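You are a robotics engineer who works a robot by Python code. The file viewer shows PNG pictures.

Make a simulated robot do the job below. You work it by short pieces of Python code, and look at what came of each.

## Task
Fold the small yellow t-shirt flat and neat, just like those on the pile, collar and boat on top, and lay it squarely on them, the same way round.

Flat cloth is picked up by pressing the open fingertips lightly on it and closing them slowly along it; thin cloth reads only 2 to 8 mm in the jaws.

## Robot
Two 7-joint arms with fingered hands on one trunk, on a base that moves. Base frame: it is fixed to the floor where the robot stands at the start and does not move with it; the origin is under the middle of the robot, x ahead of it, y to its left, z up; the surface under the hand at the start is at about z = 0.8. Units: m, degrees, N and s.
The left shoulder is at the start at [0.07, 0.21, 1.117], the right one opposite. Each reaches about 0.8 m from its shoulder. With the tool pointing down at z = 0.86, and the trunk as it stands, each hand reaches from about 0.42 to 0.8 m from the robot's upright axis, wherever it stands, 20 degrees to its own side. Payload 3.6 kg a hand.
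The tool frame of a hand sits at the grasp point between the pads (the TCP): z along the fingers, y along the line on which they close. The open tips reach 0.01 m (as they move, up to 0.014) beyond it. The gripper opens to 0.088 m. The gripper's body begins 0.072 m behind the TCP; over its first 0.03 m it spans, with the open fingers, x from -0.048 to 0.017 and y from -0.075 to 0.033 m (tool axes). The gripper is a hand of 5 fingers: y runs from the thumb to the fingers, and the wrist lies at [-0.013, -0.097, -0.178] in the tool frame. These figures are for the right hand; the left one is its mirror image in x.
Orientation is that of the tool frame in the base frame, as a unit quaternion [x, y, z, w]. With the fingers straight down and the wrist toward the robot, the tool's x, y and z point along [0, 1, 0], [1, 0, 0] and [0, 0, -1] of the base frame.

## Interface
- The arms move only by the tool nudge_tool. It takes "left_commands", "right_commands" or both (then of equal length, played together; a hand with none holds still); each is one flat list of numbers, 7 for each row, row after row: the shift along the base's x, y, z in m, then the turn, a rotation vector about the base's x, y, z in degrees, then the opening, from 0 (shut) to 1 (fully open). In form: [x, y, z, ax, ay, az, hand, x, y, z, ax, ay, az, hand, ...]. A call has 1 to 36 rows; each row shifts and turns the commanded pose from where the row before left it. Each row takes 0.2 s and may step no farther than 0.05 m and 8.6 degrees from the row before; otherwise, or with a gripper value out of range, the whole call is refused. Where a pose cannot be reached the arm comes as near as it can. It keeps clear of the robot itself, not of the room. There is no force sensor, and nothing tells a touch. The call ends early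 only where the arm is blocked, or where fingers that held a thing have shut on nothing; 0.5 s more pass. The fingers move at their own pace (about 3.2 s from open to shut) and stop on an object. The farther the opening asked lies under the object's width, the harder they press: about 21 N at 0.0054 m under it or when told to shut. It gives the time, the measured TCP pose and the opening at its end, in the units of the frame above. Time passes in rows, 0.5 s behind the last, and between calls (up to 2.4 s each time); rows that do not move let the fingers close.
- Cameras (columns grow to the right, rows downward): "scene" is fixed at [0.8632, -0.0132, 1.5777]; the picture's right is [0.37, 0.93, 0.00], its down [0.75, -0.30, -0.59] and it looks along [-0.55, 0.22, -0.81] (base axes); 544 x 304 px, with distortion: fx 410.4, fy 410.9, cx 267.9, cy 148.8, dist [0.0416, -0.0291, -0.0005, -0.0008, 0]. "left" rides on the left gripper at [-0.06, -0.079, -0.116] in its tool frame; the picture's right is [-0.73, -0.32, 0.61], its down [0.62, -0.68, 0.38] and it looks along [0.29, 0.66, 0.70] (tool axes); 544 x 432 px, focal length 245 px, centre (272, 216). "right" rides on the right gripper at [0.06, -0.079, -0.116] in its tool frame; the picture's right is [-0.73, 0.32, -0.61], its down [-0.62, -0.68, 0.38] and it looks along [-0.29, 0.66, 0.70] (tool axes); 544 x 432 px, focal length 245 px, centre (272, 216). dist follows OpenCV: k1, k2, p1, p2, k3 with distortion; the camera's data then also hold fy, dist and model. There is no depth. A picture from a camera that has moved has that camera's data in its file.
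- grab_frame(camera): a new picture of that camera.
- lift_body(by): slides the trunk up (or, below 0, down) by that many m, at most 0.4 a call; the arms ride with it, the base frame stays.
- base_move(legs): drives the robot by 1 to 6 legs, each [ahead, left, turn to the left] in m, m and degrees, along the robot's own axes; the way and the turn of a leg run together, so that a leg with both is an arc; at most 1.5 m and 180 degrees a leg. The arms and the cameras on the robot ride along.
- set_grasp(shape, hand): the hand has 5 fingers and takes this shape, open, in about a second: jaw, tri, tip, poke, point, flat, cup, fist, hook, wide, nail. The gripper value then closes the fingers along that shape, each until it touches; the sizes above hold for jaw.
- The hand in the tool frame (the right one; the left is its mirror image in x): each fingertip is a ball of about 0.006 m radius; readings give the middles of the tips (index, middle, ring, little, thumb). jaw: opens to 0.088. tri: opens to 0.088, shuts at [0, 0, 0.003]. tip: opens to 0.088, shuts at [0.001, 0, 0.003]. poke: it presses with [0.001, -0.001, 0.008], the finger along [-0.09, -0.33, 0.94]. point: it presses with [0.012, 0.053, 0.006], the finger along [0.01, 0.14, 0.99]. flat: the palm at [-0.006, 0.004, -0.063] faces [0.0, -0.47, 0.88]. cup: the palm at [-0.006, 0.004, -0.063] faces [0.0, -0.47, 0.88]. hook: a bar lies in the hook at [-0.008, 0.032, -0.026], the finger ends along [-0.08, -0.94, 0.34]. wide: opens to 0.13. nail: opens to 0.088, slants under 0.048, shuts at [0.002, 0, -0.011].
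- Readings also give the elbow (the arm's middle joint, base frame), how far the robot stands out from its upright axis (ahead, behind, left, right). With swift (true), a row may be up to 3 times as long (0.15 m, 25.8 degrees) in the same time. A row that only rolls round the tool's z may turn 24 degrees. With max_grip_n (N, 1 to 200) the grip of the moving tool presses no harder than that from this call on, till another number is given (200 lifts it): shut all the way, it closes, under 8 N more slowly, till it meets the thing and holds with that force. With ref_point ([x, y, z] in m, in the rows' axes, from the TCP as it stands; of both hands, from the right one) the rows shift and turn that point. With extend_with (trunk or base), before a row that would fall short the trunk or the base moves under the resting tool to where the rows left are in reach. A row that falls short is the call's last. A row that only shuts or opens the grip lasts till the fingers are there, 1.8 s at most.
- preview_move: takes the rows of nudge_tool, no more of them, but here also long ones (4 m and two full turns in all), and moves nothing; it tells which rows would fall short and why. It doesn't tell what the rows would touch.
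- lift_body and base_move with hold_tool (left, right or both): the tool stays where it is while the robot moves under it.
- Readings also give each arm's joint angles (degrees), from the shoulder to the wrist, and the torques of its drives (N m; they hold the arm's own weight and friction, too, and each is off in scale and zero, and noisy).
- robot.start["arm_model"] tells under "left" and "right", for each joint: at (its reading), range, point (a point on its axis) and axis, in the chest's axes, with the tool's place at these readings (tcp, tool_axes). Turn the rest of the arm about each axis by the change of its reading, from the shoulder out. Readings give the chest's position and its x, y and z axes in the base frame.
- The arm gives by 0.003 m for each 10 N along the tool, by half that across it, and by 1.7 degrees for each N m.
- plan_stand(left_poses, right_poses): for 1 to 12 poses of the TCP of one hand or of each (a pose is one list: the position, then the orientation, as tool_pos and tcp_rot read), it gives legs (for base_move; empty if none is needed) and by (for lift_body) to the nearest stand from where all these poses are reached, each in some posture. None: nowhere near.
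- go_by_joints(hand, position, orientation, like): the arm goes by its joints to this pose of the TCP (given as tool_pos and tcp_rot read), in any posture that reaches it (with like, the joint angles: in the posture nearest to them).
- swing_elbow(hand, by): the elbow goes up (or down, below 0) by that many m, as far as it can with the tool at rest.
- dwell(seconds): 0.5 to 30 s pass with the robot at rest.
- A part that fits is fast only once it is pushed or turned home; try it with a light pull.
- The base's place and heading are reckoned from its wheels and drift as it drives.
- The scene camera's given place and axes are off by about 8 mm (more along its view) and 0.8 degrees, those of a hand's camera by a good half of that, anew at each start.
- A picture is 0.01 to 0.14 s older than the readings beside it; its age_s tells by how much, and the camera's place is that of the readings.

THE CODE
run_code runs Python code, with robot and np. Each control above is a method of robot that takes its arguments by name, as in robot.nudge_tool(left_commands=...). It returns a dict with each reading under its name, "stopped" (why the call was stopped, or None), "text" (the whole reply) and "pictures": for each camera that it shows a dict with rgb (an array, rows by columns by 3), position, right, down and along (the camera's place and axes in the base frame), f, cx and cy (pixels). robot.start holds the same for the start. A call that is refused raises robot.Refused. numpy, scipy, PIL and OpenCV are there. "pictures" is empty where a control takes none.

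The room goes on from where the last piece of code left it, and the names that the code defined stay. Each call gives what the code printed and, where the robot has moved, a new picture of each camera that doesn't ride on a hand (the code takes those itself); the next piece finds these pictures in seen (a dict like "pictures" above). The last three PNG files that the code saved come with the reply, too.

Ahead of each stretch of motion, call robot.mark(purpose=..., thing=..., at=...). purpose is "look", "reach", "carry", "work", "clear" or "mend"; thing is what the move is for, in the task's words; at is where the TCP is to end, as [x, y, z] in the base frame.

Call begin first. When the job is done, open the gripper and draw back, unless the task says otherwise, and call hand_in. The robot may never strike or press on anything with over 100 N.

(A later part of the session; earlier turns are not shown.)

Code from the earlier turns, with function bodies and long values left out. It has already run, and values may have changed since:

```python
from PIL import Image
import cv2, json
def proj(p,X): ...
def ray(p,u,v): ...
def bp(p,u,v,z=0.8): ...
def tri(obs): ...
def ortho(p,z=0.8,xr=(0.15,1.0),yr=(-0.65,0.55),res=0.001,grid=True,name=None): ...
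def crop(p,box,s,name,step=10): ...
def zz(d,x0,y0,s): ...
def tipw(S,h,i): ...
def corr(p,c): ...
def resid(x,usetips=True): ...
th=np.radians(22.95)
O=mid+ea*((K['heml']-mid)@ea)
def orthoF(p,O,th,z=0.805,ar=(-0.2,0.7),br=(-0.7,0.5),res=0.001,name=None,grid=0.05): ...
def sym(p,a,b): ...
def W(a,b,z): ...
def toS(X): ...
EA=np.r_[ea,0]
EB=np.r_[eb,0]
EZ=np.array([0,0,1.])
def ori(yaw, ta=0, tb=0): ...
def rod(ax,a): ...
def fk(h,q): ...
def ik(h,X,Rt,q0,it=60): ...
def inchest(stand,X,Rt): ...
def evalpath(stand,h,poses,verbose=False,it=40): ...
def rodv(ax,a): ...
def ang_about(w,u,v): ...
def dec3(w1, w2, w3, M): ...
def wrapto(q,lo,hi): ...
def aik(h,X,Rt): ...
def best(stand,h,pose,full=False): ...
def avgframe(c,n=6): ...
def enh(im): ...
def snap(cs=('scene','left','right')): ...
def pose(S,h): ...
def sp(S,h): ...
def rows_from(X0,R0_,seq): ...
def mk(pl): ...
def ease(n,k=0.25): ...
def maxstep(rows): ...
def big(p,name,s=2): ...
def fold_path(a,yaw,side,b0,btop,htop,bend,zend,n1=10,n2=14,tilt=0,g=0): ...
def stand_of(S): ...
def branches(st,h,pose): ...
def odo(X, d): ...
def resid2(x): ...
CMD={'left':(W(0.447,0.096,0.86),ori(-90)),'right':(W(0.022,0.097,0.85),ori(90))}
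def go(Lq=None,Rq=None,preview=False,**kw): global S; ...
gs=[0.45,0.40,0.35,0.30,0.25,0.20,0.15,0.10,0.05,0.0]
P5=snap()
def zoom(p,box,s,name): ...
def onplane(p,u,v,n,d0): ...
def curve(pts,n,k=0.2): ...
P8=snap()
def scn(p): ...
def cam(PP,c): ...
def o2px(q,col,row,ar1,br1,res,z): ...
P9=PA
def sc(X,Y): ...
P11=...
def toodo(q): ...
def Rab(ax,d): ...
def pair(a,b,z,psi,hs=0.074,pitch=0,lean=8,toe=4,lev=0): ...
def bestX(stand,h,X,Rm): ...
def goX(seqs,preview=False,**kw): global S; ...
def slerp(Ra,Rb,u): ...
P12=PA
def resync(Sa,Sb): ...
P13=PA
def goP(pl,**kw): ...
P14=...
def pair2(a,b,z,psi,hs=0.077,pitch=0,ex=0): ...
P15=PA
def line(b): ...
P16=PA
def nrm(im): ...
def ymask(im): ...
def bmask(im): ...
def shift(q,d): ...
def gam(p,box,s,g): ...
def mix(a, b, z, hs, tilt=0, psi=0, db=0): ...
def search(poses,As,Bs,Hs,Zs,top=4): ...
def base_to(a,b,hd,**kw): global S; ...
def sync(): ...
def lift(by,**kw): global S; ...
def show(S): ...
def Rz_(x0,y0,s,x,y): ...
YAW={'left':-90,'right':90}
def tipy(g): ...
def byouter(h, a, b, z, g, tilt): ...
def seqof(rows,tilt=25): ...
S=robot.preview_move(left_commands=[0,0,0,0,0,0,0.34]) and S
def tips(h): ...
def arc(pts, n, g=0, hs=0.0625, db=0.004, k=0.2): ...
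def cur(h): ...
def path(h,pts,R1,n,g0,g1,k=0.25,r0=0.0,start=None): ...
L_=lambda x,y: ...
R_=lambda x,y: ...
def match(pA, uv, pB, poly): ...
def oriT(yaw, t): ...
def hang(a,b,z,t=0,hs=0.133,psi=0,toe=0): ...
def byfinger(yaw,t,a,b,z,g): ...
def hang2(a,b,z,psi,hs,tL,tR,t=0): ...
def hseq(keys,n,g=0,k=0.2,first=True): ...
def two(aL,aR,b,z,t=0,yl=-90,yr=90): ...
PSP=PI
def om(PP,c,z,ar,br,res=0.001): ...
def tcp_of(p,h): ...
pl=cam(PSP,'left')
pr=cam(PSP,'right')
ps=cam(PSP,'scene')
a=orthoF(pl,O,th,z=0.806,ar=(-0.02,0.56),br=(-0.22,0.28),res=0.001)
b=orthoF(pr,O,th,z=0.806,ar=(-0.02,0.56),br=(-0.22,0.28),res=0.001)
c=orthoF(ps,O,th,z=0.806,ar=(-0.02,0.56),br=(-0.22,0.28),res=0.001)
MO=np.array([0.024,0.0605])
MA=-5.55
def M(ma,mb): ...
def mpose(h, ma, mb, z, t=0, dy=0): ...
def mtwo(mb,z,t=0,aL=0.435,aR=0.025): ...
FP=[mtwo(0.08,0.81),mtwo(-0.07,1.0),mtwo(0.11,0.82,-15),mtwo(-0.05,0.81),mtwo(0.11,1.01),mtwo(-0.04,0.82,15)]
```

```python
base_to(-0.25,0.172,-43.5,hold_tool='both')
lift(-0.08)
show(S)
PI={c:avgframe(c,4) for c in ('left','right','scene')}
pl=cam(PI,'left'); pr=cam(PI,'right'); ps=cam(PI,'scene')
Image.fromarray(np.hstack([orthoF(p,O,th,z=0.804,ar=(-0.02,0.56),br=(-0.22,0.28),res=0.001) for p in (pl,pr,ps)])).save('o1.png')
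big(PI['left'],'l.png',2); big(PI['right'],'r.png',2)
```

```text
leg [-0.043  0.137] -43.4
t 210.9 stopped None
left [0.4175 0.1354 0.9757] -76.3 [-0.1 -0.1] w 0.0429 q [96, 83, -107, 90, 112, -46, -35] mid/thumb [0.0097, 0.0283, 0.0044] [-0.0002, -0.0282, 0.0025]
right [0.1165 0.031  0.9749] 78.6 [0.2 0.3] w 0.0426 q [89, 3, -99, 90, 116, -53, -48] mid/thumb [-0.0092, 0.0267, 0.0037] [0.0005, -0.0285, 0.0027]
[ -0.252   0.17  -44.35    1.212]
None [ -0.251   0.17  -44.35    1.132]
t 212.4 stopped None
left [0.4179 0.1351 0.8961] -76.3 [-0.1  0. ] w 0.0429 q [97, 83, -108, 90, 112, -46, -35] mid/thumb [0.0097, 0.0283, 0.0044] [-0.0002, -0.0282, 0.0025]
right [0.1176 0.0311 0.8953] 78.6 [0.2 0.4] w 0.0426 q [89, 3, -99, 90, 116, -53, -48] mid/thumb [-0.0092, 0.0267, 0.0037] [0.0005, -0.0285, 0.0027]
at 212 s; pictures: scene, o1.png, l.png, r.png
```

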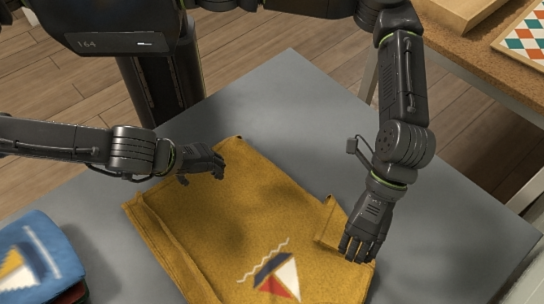

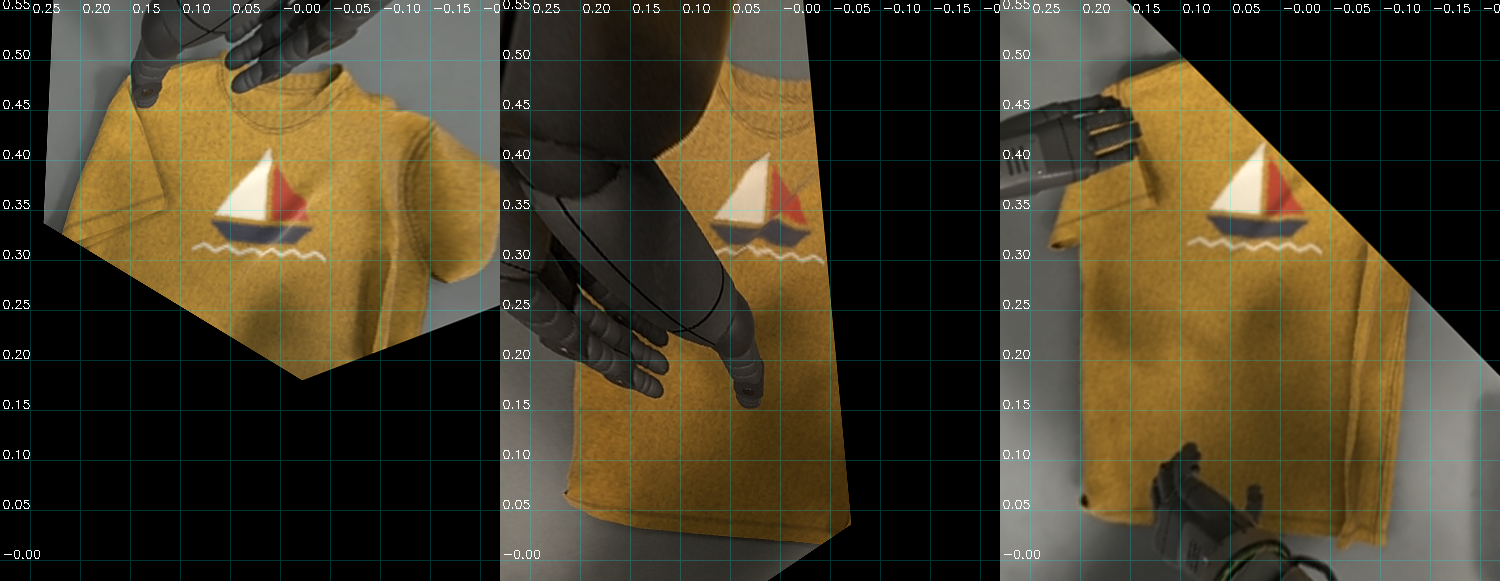

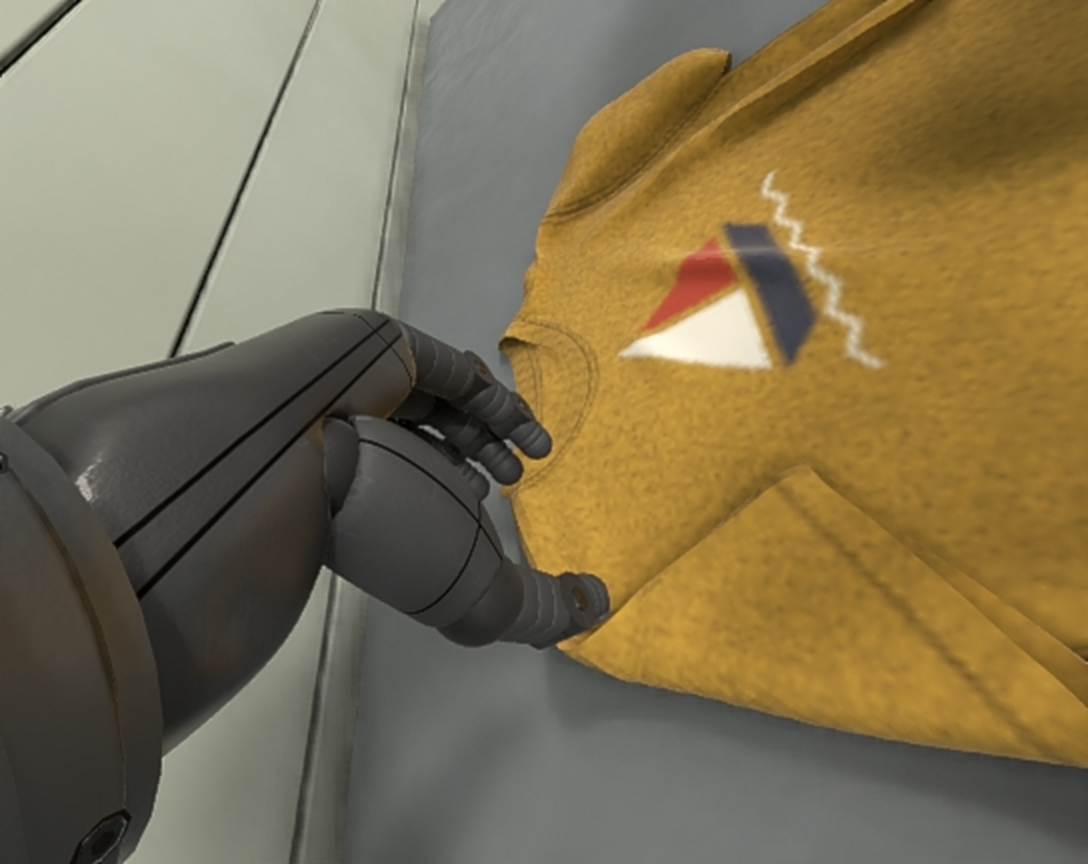

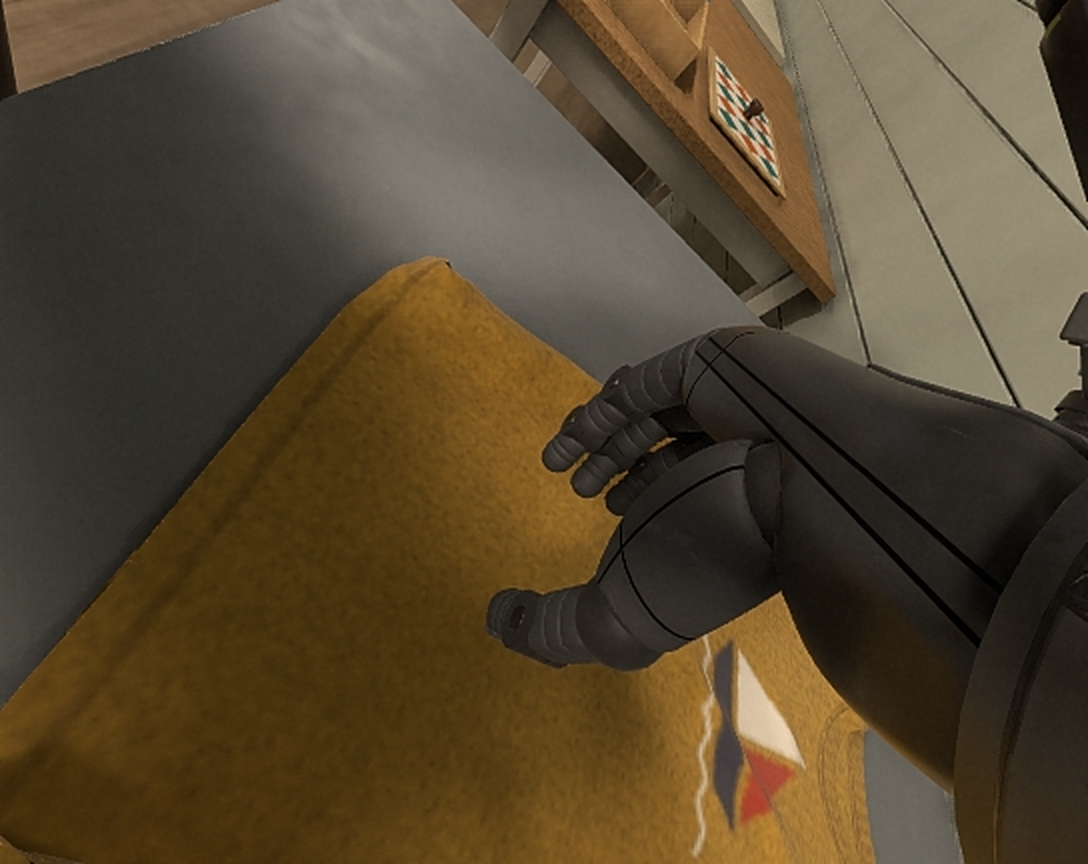

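```python
MO=np.array([0.024,0.050]); MA=-5.8
def pinchseq(mbs,mas,z=0.809,g0=0.5,n=9,zh=0.86):
    out={}
    for h in YAW:
        p=M(mas[h],mbs[h]); Rm=oriT(YAW[h]+MA,-1.5)
        p0,_=cur(h)
        s=path(h,[(p[0]*0.85+p0[0]*0.15,p[1]*0.85+p0[1]*0.15,max(zh,0.5*(p0[2]+zh))),(p[0],p[1],0.835),(p[0],p[1],z+0.004)],Rm,n,g0,g0,k=0.3)
        Rs=path(h,[(p[0],p[1],z)],Rm,n-3,g0,g0); s=[(X,Rs[min(n-4,i)][1],g) for i,(X,_,g) in enumerate(s)]
        s+=[(W(*p,z+0.001),Rm,g0),(W(*p,z),Rm,g0)]
        s+=[(W(*p,z),Rm,max(0,g0-0.05*(i+1))) for i in range(int(np.ceil(g0/0.05-1e-6)))]+[(W(*p,z),Rm,0)]
        out[h]=s
    return out
mbs={'left':0.076,'right':0.082}; mas={'left':0.432,'right':0.025}
s1=pinchseq(mbs,mas)
if goX(s1,preview=True):
    robot.mark(purpose='reach',thing='left side of the small yellow t-shirt',at=[float(x) for x in s1['right'][-1][0]])
    goX(s1)
    PI={c:avgframe(c,3) for c in ('left','right','scene')}; PQ1=PI
    big(PI['left'],'l.png',2); big(PI['right'],'r.png',2)
    orthoF(cam(PI,'scene'),O,th,z=0.805,ar=(-0.05,0.55),br=(-0.25,0.3),res=0.0007,name='o1.png')
```

```text
{'left_commands': (np.float64(0.0203), np.float64(3.98)), 'right_commands': (np.float64(0.0259), np.float64(1.17))}
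every row is in reach
left fingertips at the last pose, as now bent (base frame): [[0.709, 0.174, 0.805], [0.723, 0.178, 0.804], [0.735, 0.182, 0.808], [0.748, 0.184, 0.819], [0.697, 0.229, 0.805]]
right fingertips at the last pose, as now bent (base frame): [[0.3, 0.113, 0.806], [0.314, 0.116, 0.805], [0.327, 0.121, 0.81], [0.339, 0.126, 0.82], [0.321, 0.061, 0.806]]
t 218.8 stopped None
left [0.4614 0.082  0.8108] -95.8 [-1.8 -0. ] w 0.0084 q [77, 58, -99, 51, 139, -55, -80] mid/thumb [0.0095, 0.0106, 0.003] [-0.0018, -0.0007, -0.0005]
right [0.056  0.1289 0.8108] 84.0 [ 1.4 -0.4] w 0.0076 q [69, -1, -98, 98, 88, -53, -34] mid/thumb [-0.0108, 0.0103, 0.0034] [0.0017, -0.0003, -0.0017]
at 219 s; pictures: scene, l.png, r.png, o1.png
```

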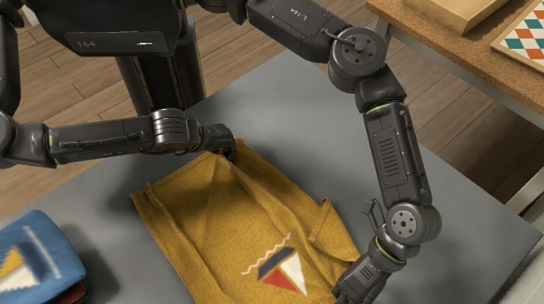

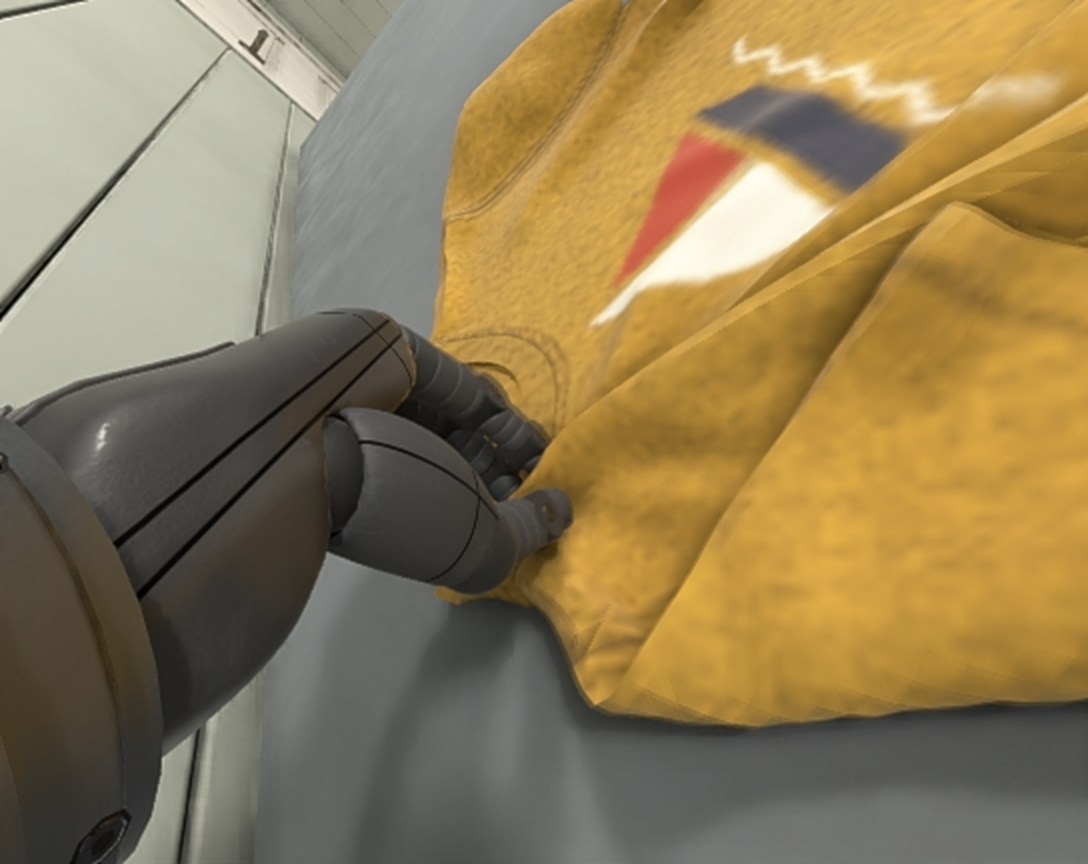

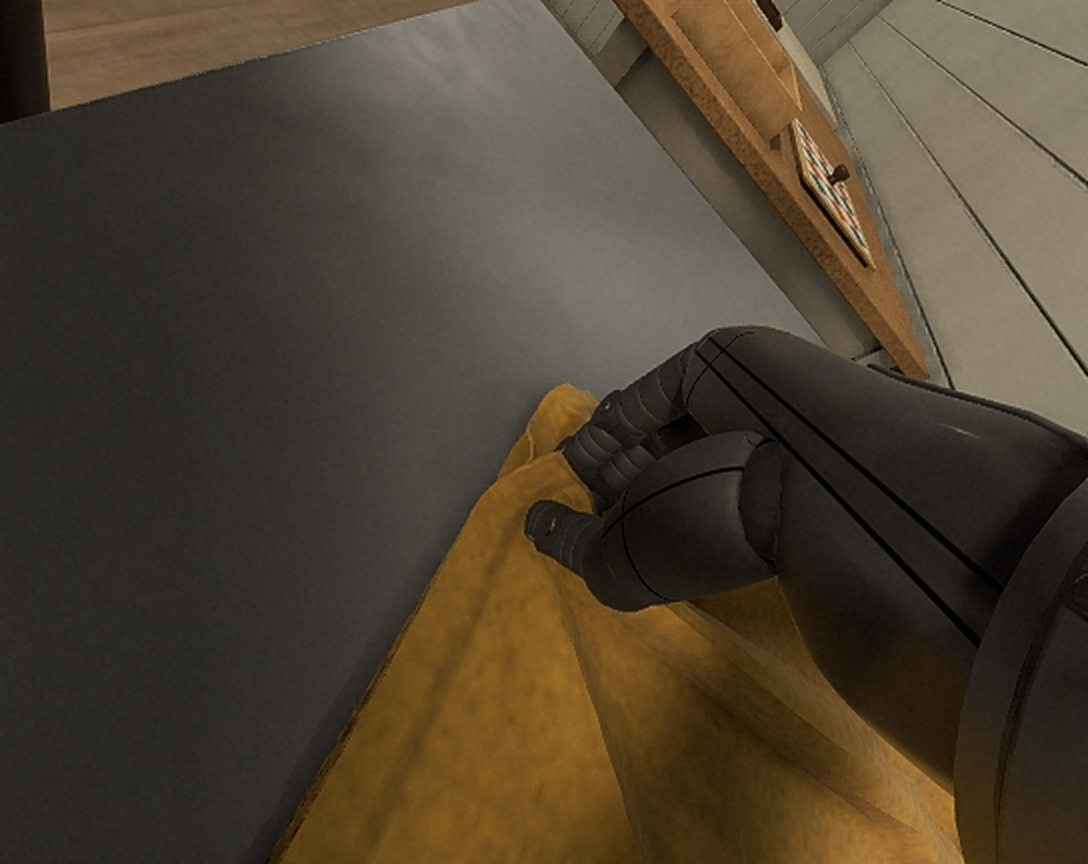

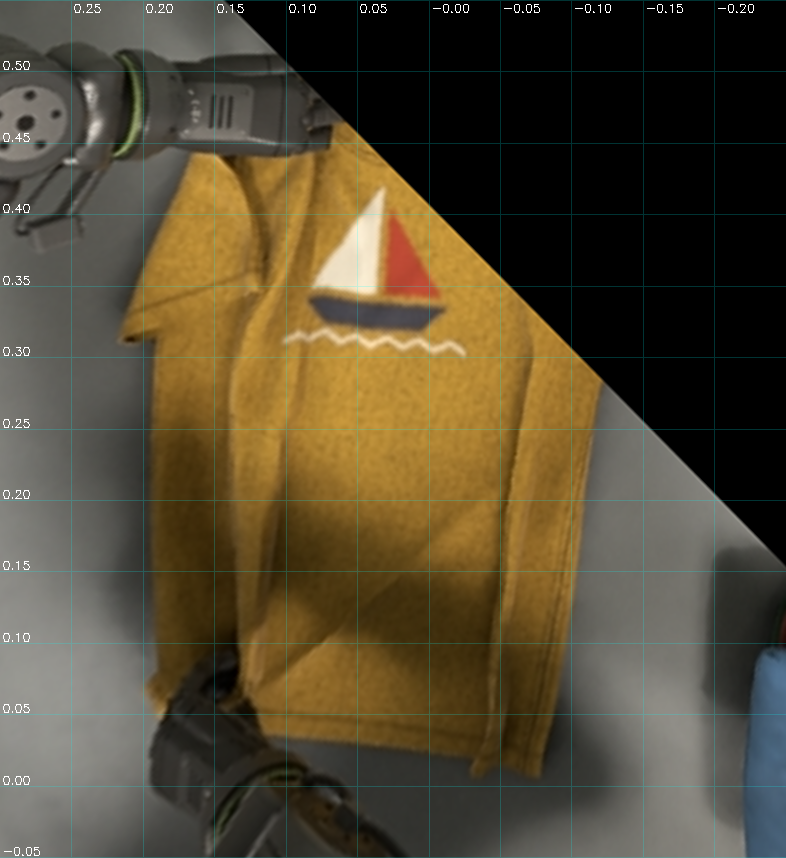

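```python
def liftseq(sg,n=12,sc={'left':1.0,'right':0.88},dmb=0.17,dz=0.203):
    # sg=+1: left side (moves toward -b)
    out={}
    for h in YAW:
        X0,R0_=CMD[h]; eb=Rab(EZ,MA)@EB; ea=Rab(EZ,MA)@EA; s=[]
        for u in ease(n,0.25):
            lat=dmb*sc[h]*(u**1.15); up=dz*sc[h]*u
            s.append((X0-sg*eb*lat+EZ*up+ea*(0.003 if h=='left' else -0.002)*min(1,3*u),oriT(YAW[h]+MA,-1.5*(1-u)),0))
        out[h]=s
    return out
s2=liftseq(+1)
if goX(s2,preview=True):
    robot.mark(purpose='work',thing='left side of the small yellow t-shirt',at=[float(x) for x in W(0.057,0.17,0.821)])
    goX(s2)
    PI={c:avgframe(c,3) for c in ('left','right','scene')}; PQ2=PI
    big(PI['left'],'l.png',2); big(PI['right'],'r.png',2); big(PI['scene'],'s.png',2)
```

```text
{'left_commands': (np.float64(0.0288), np.float64(0.16)), 'right_commands': (np.float64(0.0253), np.float64(0.16))}
every row is in reach
left fingertips at the last pose, as now bent (base frame): [[0.756, 0.027, 1.007], [0.77, 0.033, 1.007], [0.783, 0.041, 1.009], [0.795, 0.044, 1.02], [0.755, 0.041, 1.011]]
right fingertips at the last pose, as now bent (base frame): [[0.348, -0.045, 0.984], [0.361, -0.044, 0.984], [0.376, -0.045, 0.986], [0.388, -0.039, 0.997], [0.353, -0.057, 0.988]]
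t 223.0 stopped None
left [ 0.4484 -0.0877  1.0108] -95.8 [-0.4 -0.1] w 0.0076 q [100, 35, -104, 35, 132, -70, -57] mid/thumb [0.0095, 0.0106, 0.003] [-0.0026, -0.0007, -0.0012]
right [ 0.0395 -0.0207  0.9872] 84.2 [-0.2 -0.3] w 0.0072 q [89, 20, -83, 107, 116, -69, -44] mid/thumb [-0.0096, 0.0102, 0.0027] [0.0017, -0.0003, -0.0017]
at 223 s; pictures: scene, l.png, r.png, s.png
```

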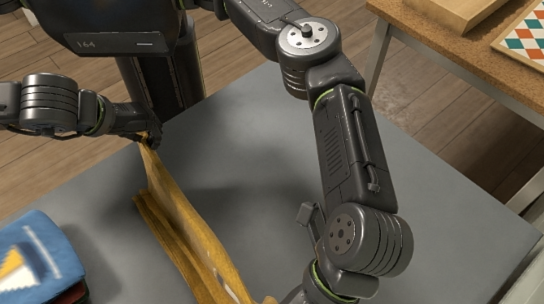

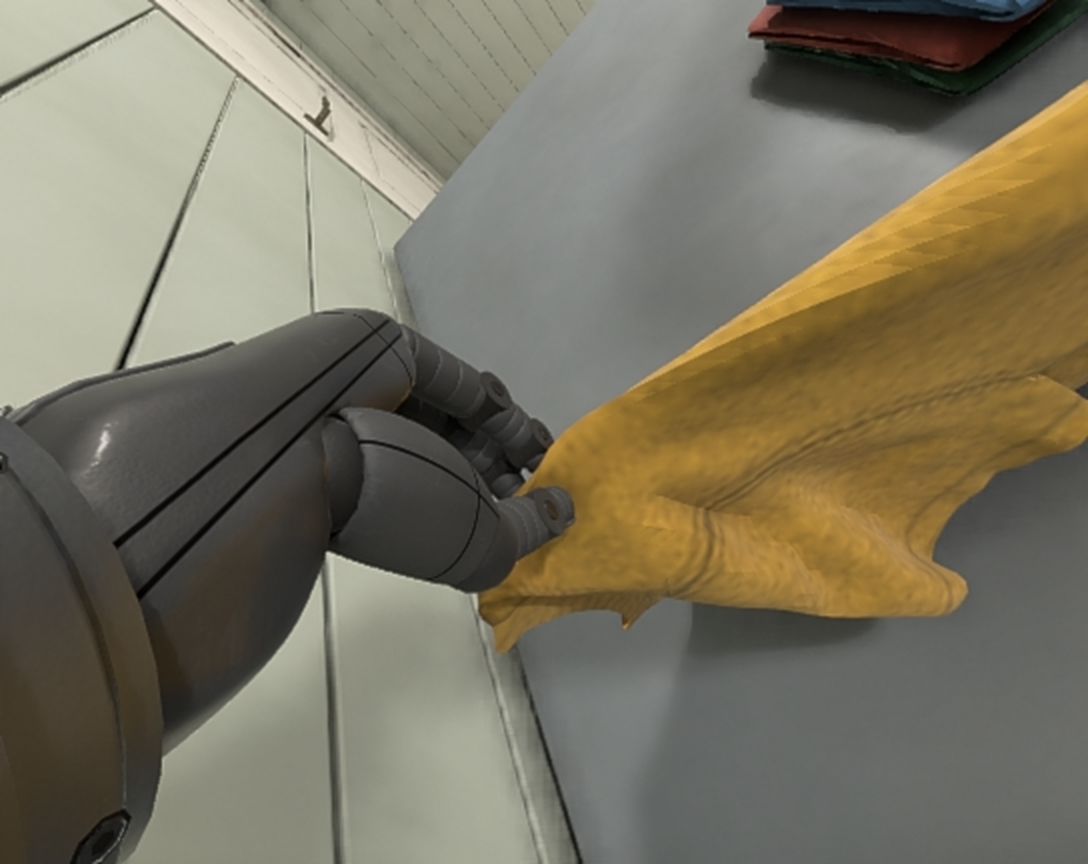

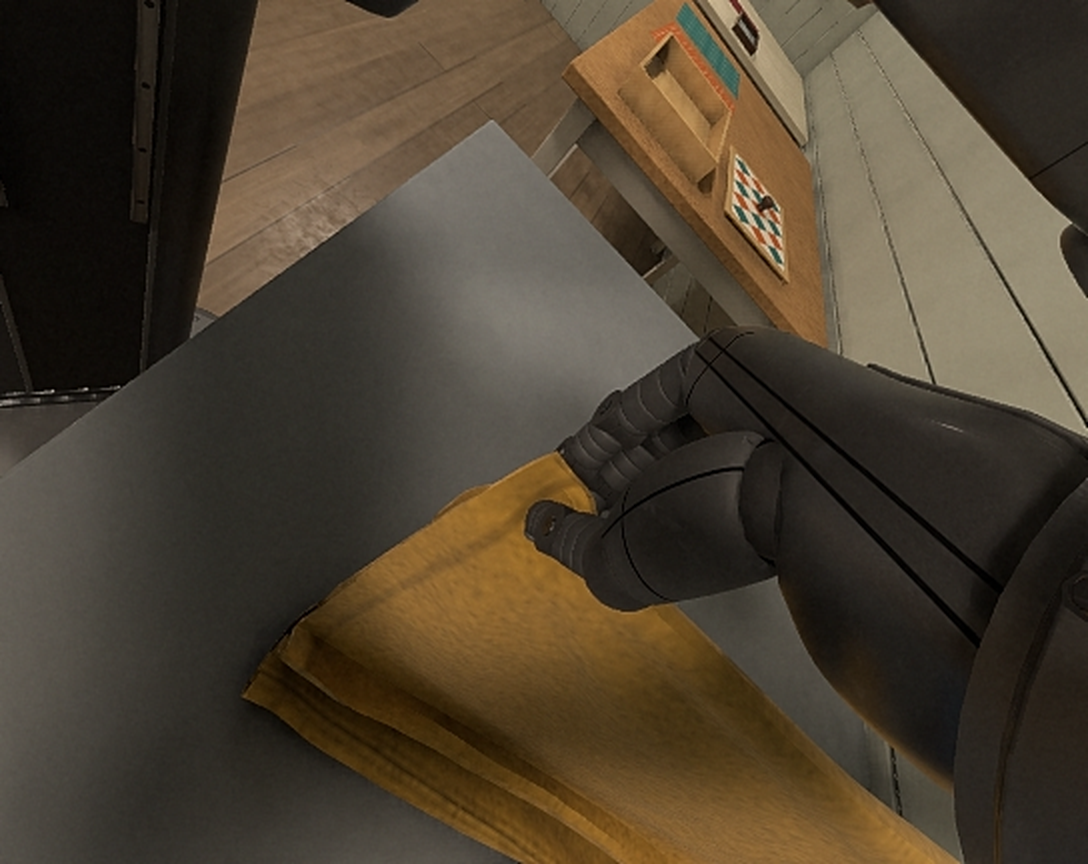

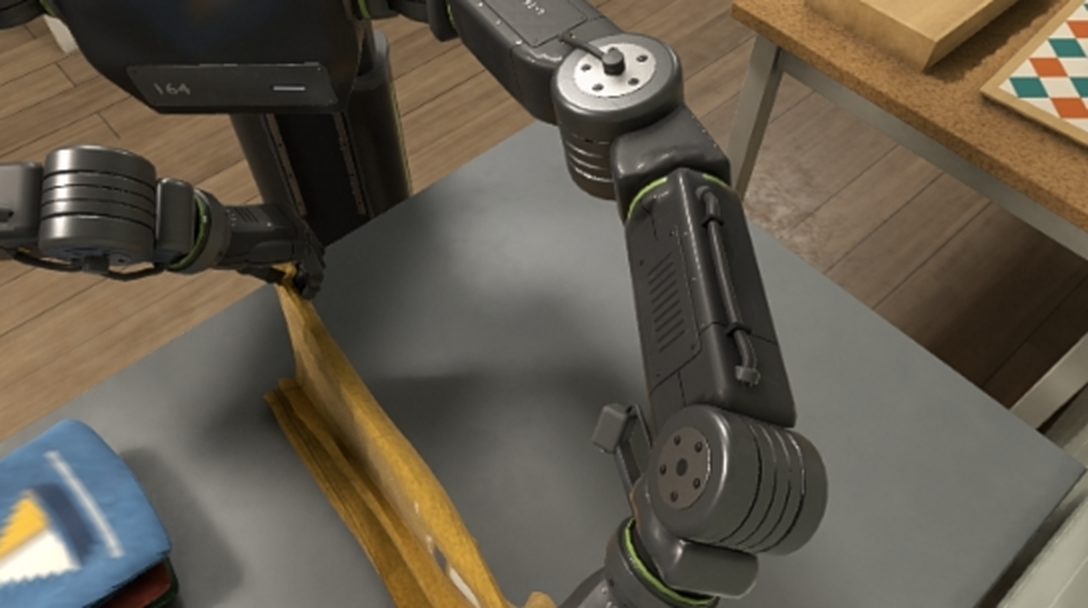

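```python
def layseq(sg,ends,n=16,zend=0.821):
    out={}
    for h in YAW:
        p0,_=cur(h); p1=np.array([*ends[h],zend]); d=p1-p0
        pts=[p0]+[p0+np.array([d[0]*f,d[1]*f,d[2]*g]) for f,g in ((0.17,0.2),(0.48,0.56),(0.78,0.85),(1,1))]
        P_,u=curve(pts,n,0.25)
        out[h]=[(W(*p),Rab(EZ,MA)@ori(YAW[h],-sg*15*(ui**1.5)),0) for p,ui in zip(P_,u)]
    return out
ends={'left':M(0.434,0.135),'right':M(0.024,0.128)}
s3=layseq(+1,ends)
if goX(s3,preview=True):
    goX(s3)
    PI={c:avgframe(c,3) for c in ('left','right','scene')}; PQ3=PI
    big(PI['left'],'l.png',2); big(PI['right'],'r.png',2)
    orthoF(cam(PI,'scene'),O,th,z=0.81,ar=(-0.05,0.55),br=(-0.25,0.3),res=0.0007,name='o1.png')
```

```text
{'left_commands': (np.float64(0.0235), np.float64(1.55)), 'right_commands': (np.float64(0.0203), np.float64(1.55))}
every row is in reach
left fingertips at the last pose, as now bent (base frame): [[0.687, 0.245, 0.819], [0.702, 0.251, 0.819], [0.714, 0.26, 0.82], [0.725, 0.266, 0.831], [0.687, 0.259, 0.82]]
right fingertips at the last pose, as now bent (base frame): [[0.291, 0.141, 0.814], [0.305, 0.142, 0.815], [0.319, 0.142, 0.819], [0.33, 0.15, 0.829], [0.297, 0.13, 0.822]]
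t 227.7 stopped None
left [0.4697 0.139  0.8191] -95.9 [-14.6   1.4] w 0.0076 q [60, 65, -76, 46, 146, -64, -94] mid/thumb [0.0095, 0.0106, 0.003] [-0.0026, -0.0007, -0.0012]
right [0.0594 0.1733 0.8206] 84.3 [-15.    1.2] w 0.0068 q [70, -17, -97, 92, 77, -69, -20] mid/thumb [-0.0096, 0.0102, 0.0027] [0.0017, -0.0003, -0.0017]
at 228 s; pictures: scene, l.png, r.png, o1.png
```

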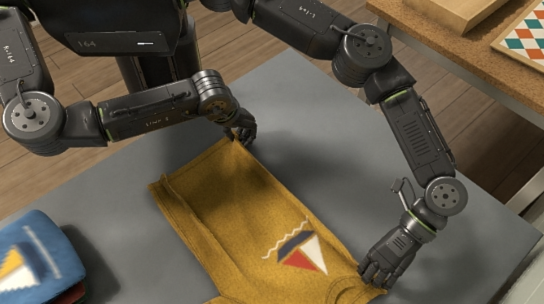

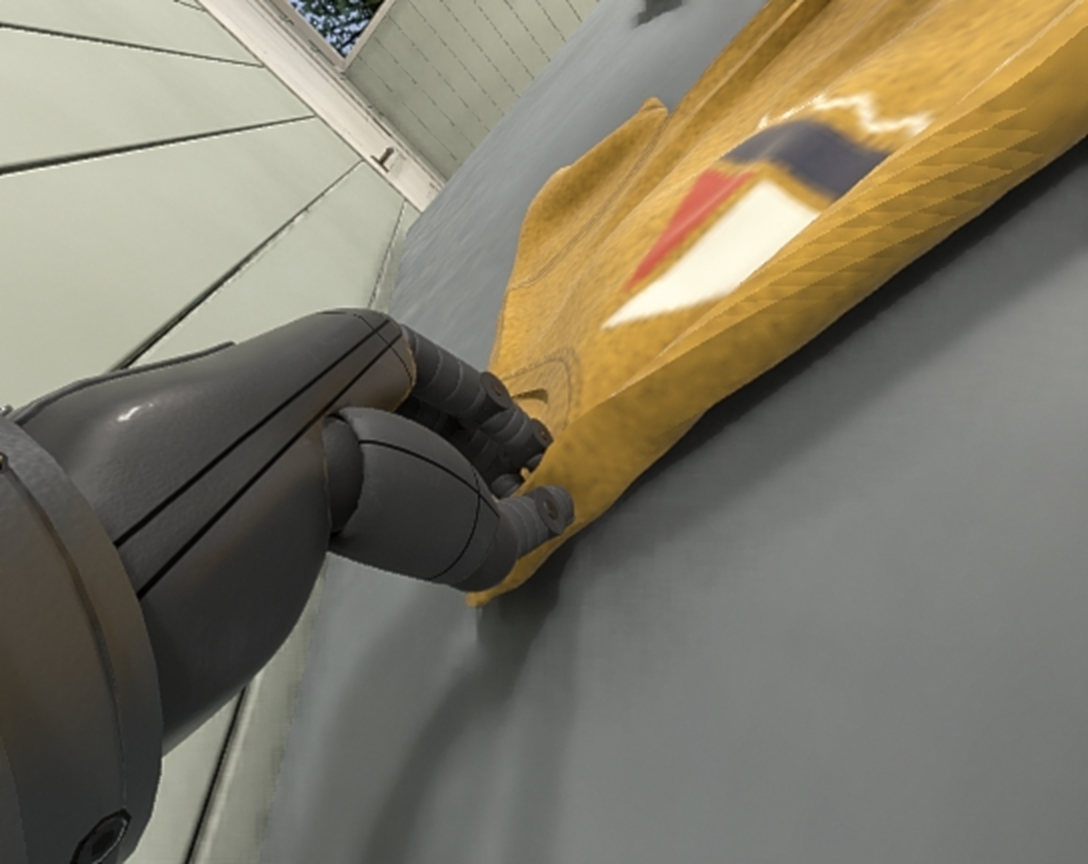

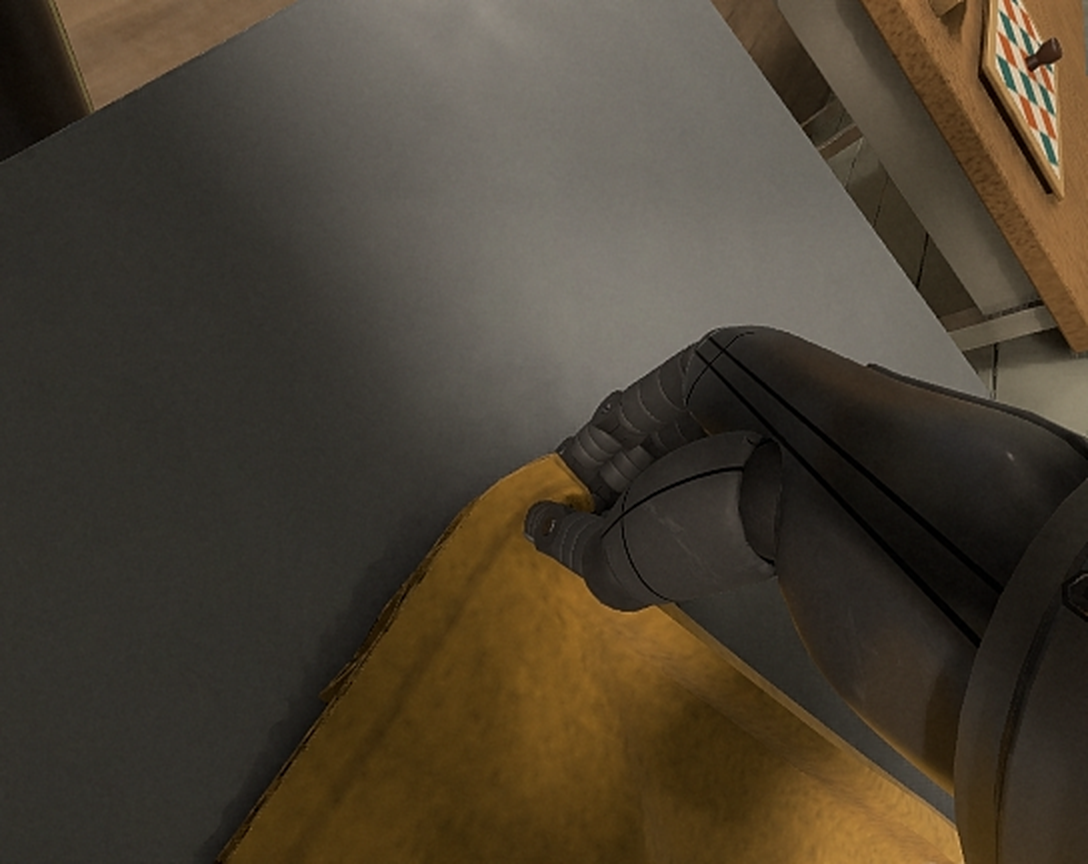

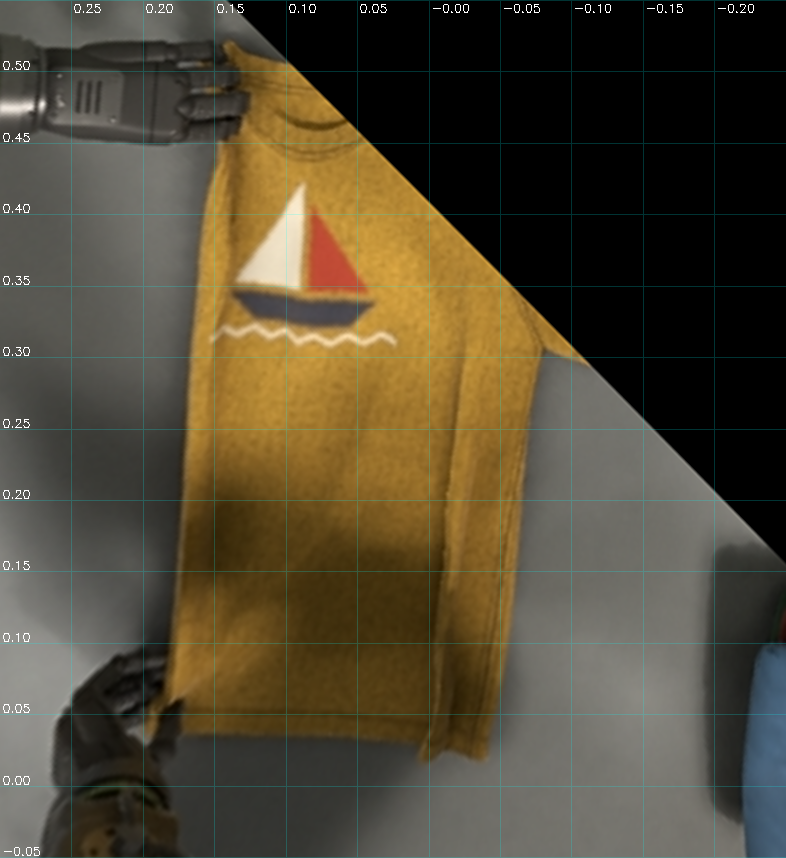

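```python
def relseq(sg):
    out={}; eb=Rab(EZ,MA)@EB
    for h in YAW:
        X,Rm=CMD[h]
        out[h]=[(X+sg*eb*db+EZ*dz,Rm,g) for db,dz,g in [(0.001,0,0.06),(0.004,0,0.12),(0.008,0.001,0.18),(0.013,0.002,0.24),(0.019,0.003,0.29),(0.026,0.006,0.33),(0.033,0.012,0.37),(0.037,0.025,0.41)]]
    return out
s4=relseq(+1)
for h,p in (('left',(0.46,0.02)),('right',(0.055,0.035))):
    q=np.array(toS(s4[h][-1][0]))
    s4[h]+=path(h,[(q[0],q[1]-0.012,0.875),(0.5*(q[0]+p[0]),0.5*(q[1]+p[1]),0.897),(p[0],p[1],0.885)],oriT(YAW[h]-3,-1.5),9,0.41,0.46,start=s4[h][-1])
if goX(s4,preview=True):
    robot.mark(purpose='reach',thing='right side of the small yellow t-shirt',at=[float(x) for x in W(0.055,0.03,0.81)])
    goX(s4)
    PI={c:avgframe(c,5) for c in ('left','right','scene')}; PQ4=PI
    pl=cam(PI,'left'); pr=cam(PI,'right'); ps=cam(PI,'scene')
    Image.fromarray(np.hstack([orthoF(p,O,th,z=0.809,ar=(-0.02,0.56),br=(-0.18,0.26),res=0.0008) for p in (pl,pr,ps)])).save('o1.png')
    big(PI['left'],'l.png',2); big(PI['right'],'r.png',2)
```

```text
{'left_commands': (np.float64(0.0275), np.float64(1.91)), 'right_commands': (np.float64(0.0306), np.float64(2.32))}
right hand would fall short: row 7, 8 (row 7: the arm would meet the robot's body; short by 0.005 m and 0.0 degrees; another posture of the arm reaches the last pose; with extend_with the robot looks for a place from which the rows are in reach)
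left fingertips at the last pose, as now bent (base frame): [[0.725, 0.131, 0.88], [0.74, 0.137, 0.88], [0.752, 0.147, 0.882], [0.764, 0.151, 0.893], [0.725, 0.144, 0.884]]
right fingertips at the last pose, as now bent (base frame): [[0.34, 0.01, 0.882], [0.352, 0.012, 0.882], [0.367, 0.012, 0.884], [0.379, 0.018, 0.895], [0.346, -0.001, 0.886]]
at 228 s; pictures: scene
```

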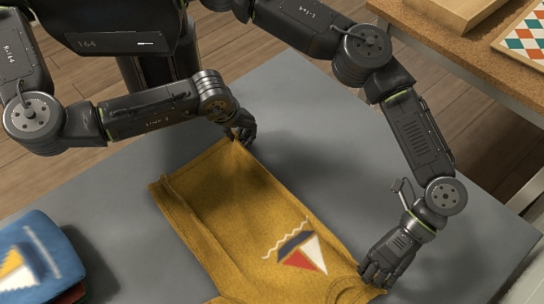

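```python
def relseq(sg):
    out={}; eb=Rab(EZ,MA)@EB
    for h in YAW:
        X,Rm=CMD[h]
        out[h]=[(X+sg*eb*db+EZ*dz,Rab(EZ,MA)@ori(YAW[h],-sg*t),g) for db,dz,g,t in [(0.001,0,0.06,15),(0.004,0,0.12,14.5),(0.008,0.001,0.18,13.5),(0.013,0.002,0.24,12.5),(0.019,0.004,0.29,11),(0.025,0.007,0.33,9.5),(0.031,0.013,0.37,7.5),(0.034,0.026,0.41,6)]]
    return out
s4=relseq(+1)
for h,p in (('left',(0.46,0.02)),('right',(0.055,0.035))):
    q=np.array(toS(s4[h][-1][0]))
    s4[h]+=path(h,[(q[0],q[1]-0.012,0.875),(0.5*(q[0]+p[0]),0.5*(q[1]+p[1]),0.897),(p[0],p[1],0.885)],oriT(YAW[h]-3,-1.5),9,0.41,0.46,start=s4[h][-1])
if goX(s4,preview=True):
    robot.mark(purpose='reach',thing='right side of the small yellow t-shirt',at=[float(x) for x in W(0.055,0.03,0.81)])
    goX(s4)
    PI={c:avgframe(c,5) for c in ('left','right','scene')}; PQ4=PI
    pl=cam(PI,'left'); pr=cam(PI,'right'); ps=cam(PI,'scene')
    Image.fromarray(np.hstack([orthoF(p,O,th,z=0.809,ar=(-0.02,0.56),br=(-0.18,0.26),res=0.0008) for p in (pl,pr,ps)])).save('o1.png')
    big(PI['left'],'l.png',2); big(PI['right'],'r.png',2)
```

```text
{'left_commands': (np.float64(0.0268), np.float64(2.0)), 'right_commands': (np.float64(0.0299), np.float64(2.0))}
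every row is in reach
left fingertips at the last pose, as now bent (base frame): [[0.725, 0.131, 0.88], [0.74, 0.137, 0.88], [0.752, 0.147, 0.882], [0.764, 0.151, 0.893], [0.725, 0.144, 0.884]]
right fingertips at the last pose, as now bent (base frame): [[0.34, 0.01, 0.882], [0.353, 0.012, 0.882], [0.368, 0.012, 0.884], [0.379, 0.018, 0.895], [0.346, -0.001, 0.886]]
t 231.7 stopped None
left [0.4601 0.0188 0.8832] -93.0 [-1.7 -0.1] w 0.0395 q [77, 55, -82, 55, 118, -60, -59] mid/thumb [0.0096, 0.0257, 0.0028] [0.0015, -0.0262, 0.0021]
right [0.0536 0.0338 0.8847] 87.1 [ 1.3 -0.3] w 0.0388 q [73, 11, -86, 103, 100, -66, -46] mid/thumb [-0.0095, 0.0254, 0.003] [0.0003, -0.0261, 0.0029]
at 232 s; pictures: scene, o1.png, l.png, r.png
```

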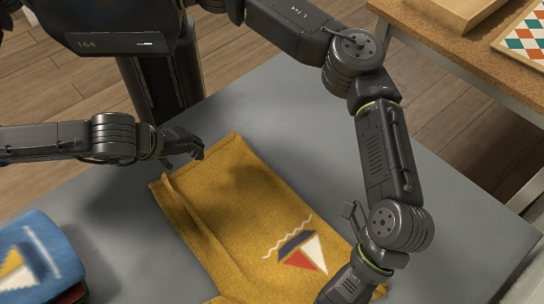

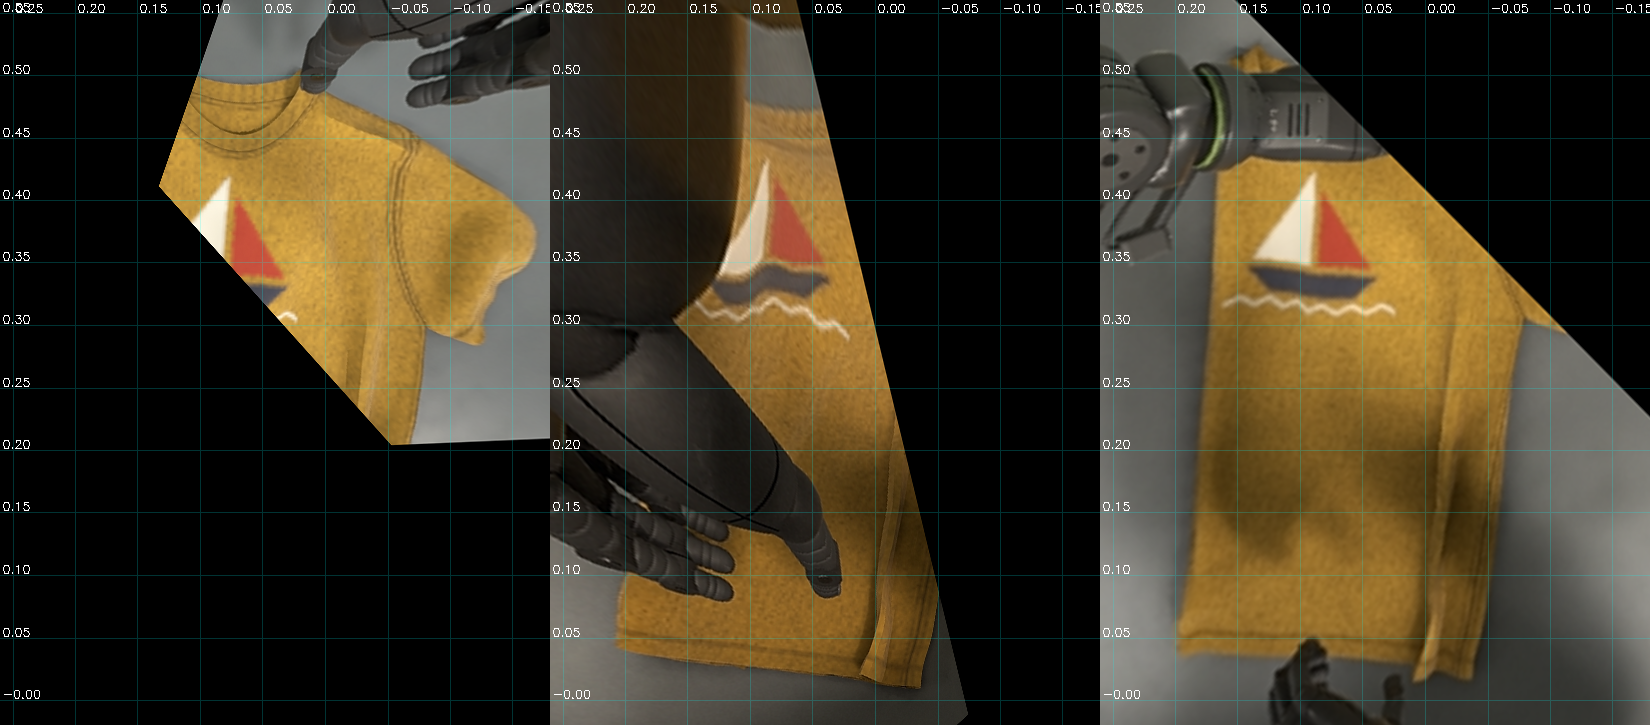

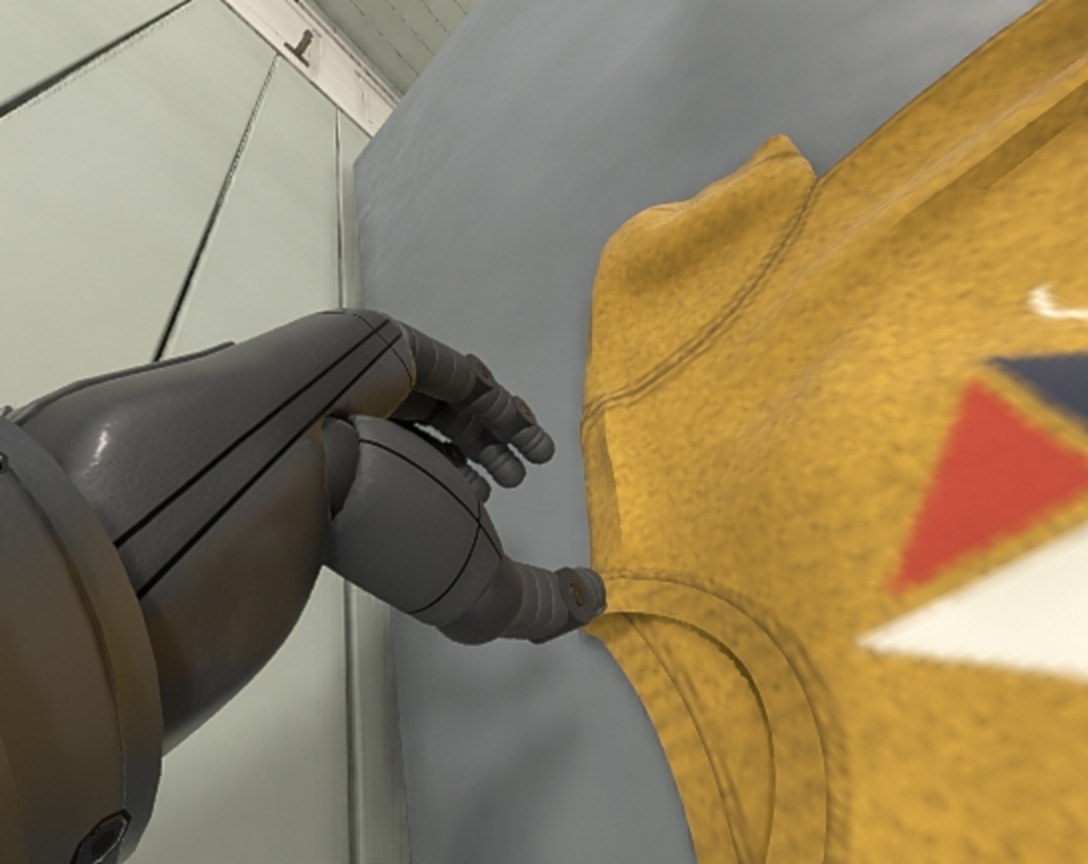

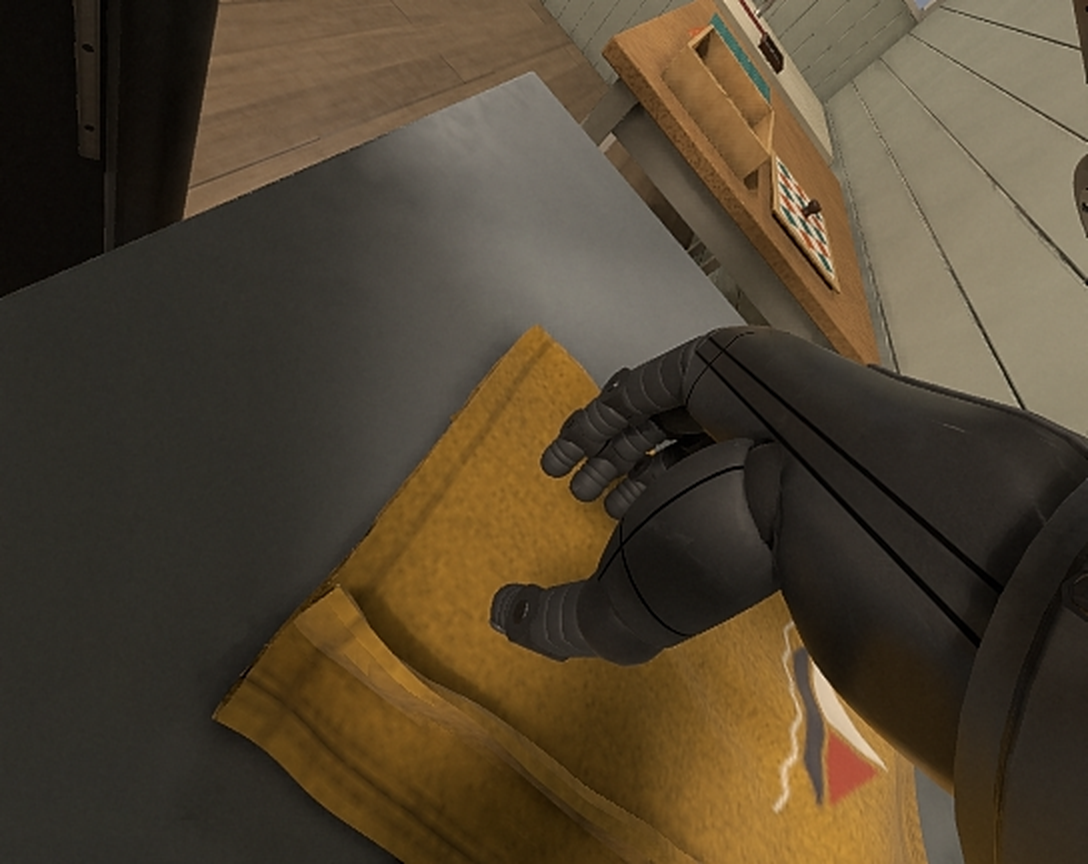

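```python
def s_uv(a,b,z=0.809):
    u,v=proj(ps,W(a,b,z)[None]); return float(u[0]),float(v[0])
zoom(PI['scene'],(130,150,230,250),8,'s.png')
X,e=tri([(pr,169.3,292.5),(ps,*s_uv(0.013,0.009))]); print('pleat end',np.round(toS(X),4),e)
for uv in [(185,316),(205,335),(230,347),(260,368),(290,391)]:
    print(uv,[np.round(toS(bp(pr,*uv,z)),3).tolist() for z in (0.815,0.822)])
print('hem',[np.round(toS(bp(pr,*uv,0.804)),4).tolist() for uv in [(106,358),(165,289),(190,260),(240,189)]],np.round(toS(bp(pr,269,162,0.811)),4))
print('sail',np.round(toS(tri([(pl,429,321.5),(pr,444,385.5)])[0]),4),np.round(toS(bp(pl,429,321.5,0.812)),4))
```

```text
pleat end [0.0197 0.0078 0.8197] [0.0013768839600325781, 0.0013768839600325534]
(185, 316) [[0.038, 0.002, 0.815], [0.036, 0.0, 0.822]]
(205, 335) [[0.058, -0.003, 0.815], [0.055, -0.004, 0.822]]
(230, 347) [[0.08, -0.002, 0.815], [0.077, -0.004, 0.822]]
(260, 368) [[0.111, -0.005, 0.815], [0.106, -0.007, 0.822]]
(290, 391) [[0.145, -0.01, 0.815], [0.139, -0.011, 0.822]]
hem [[0.0106, -0.0356, 0.804], [0.0185, 0.0146, 0.804], [0.0232, 0.0438, 0.804], [0.0298, 0.1431, 0.804]] [0.0431 0.205  0.811 ]
sail [0.4177 0.0794 0.8166] [0.4185 0.0774 0.812 ]
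at 232 s; pictures: s.png
```

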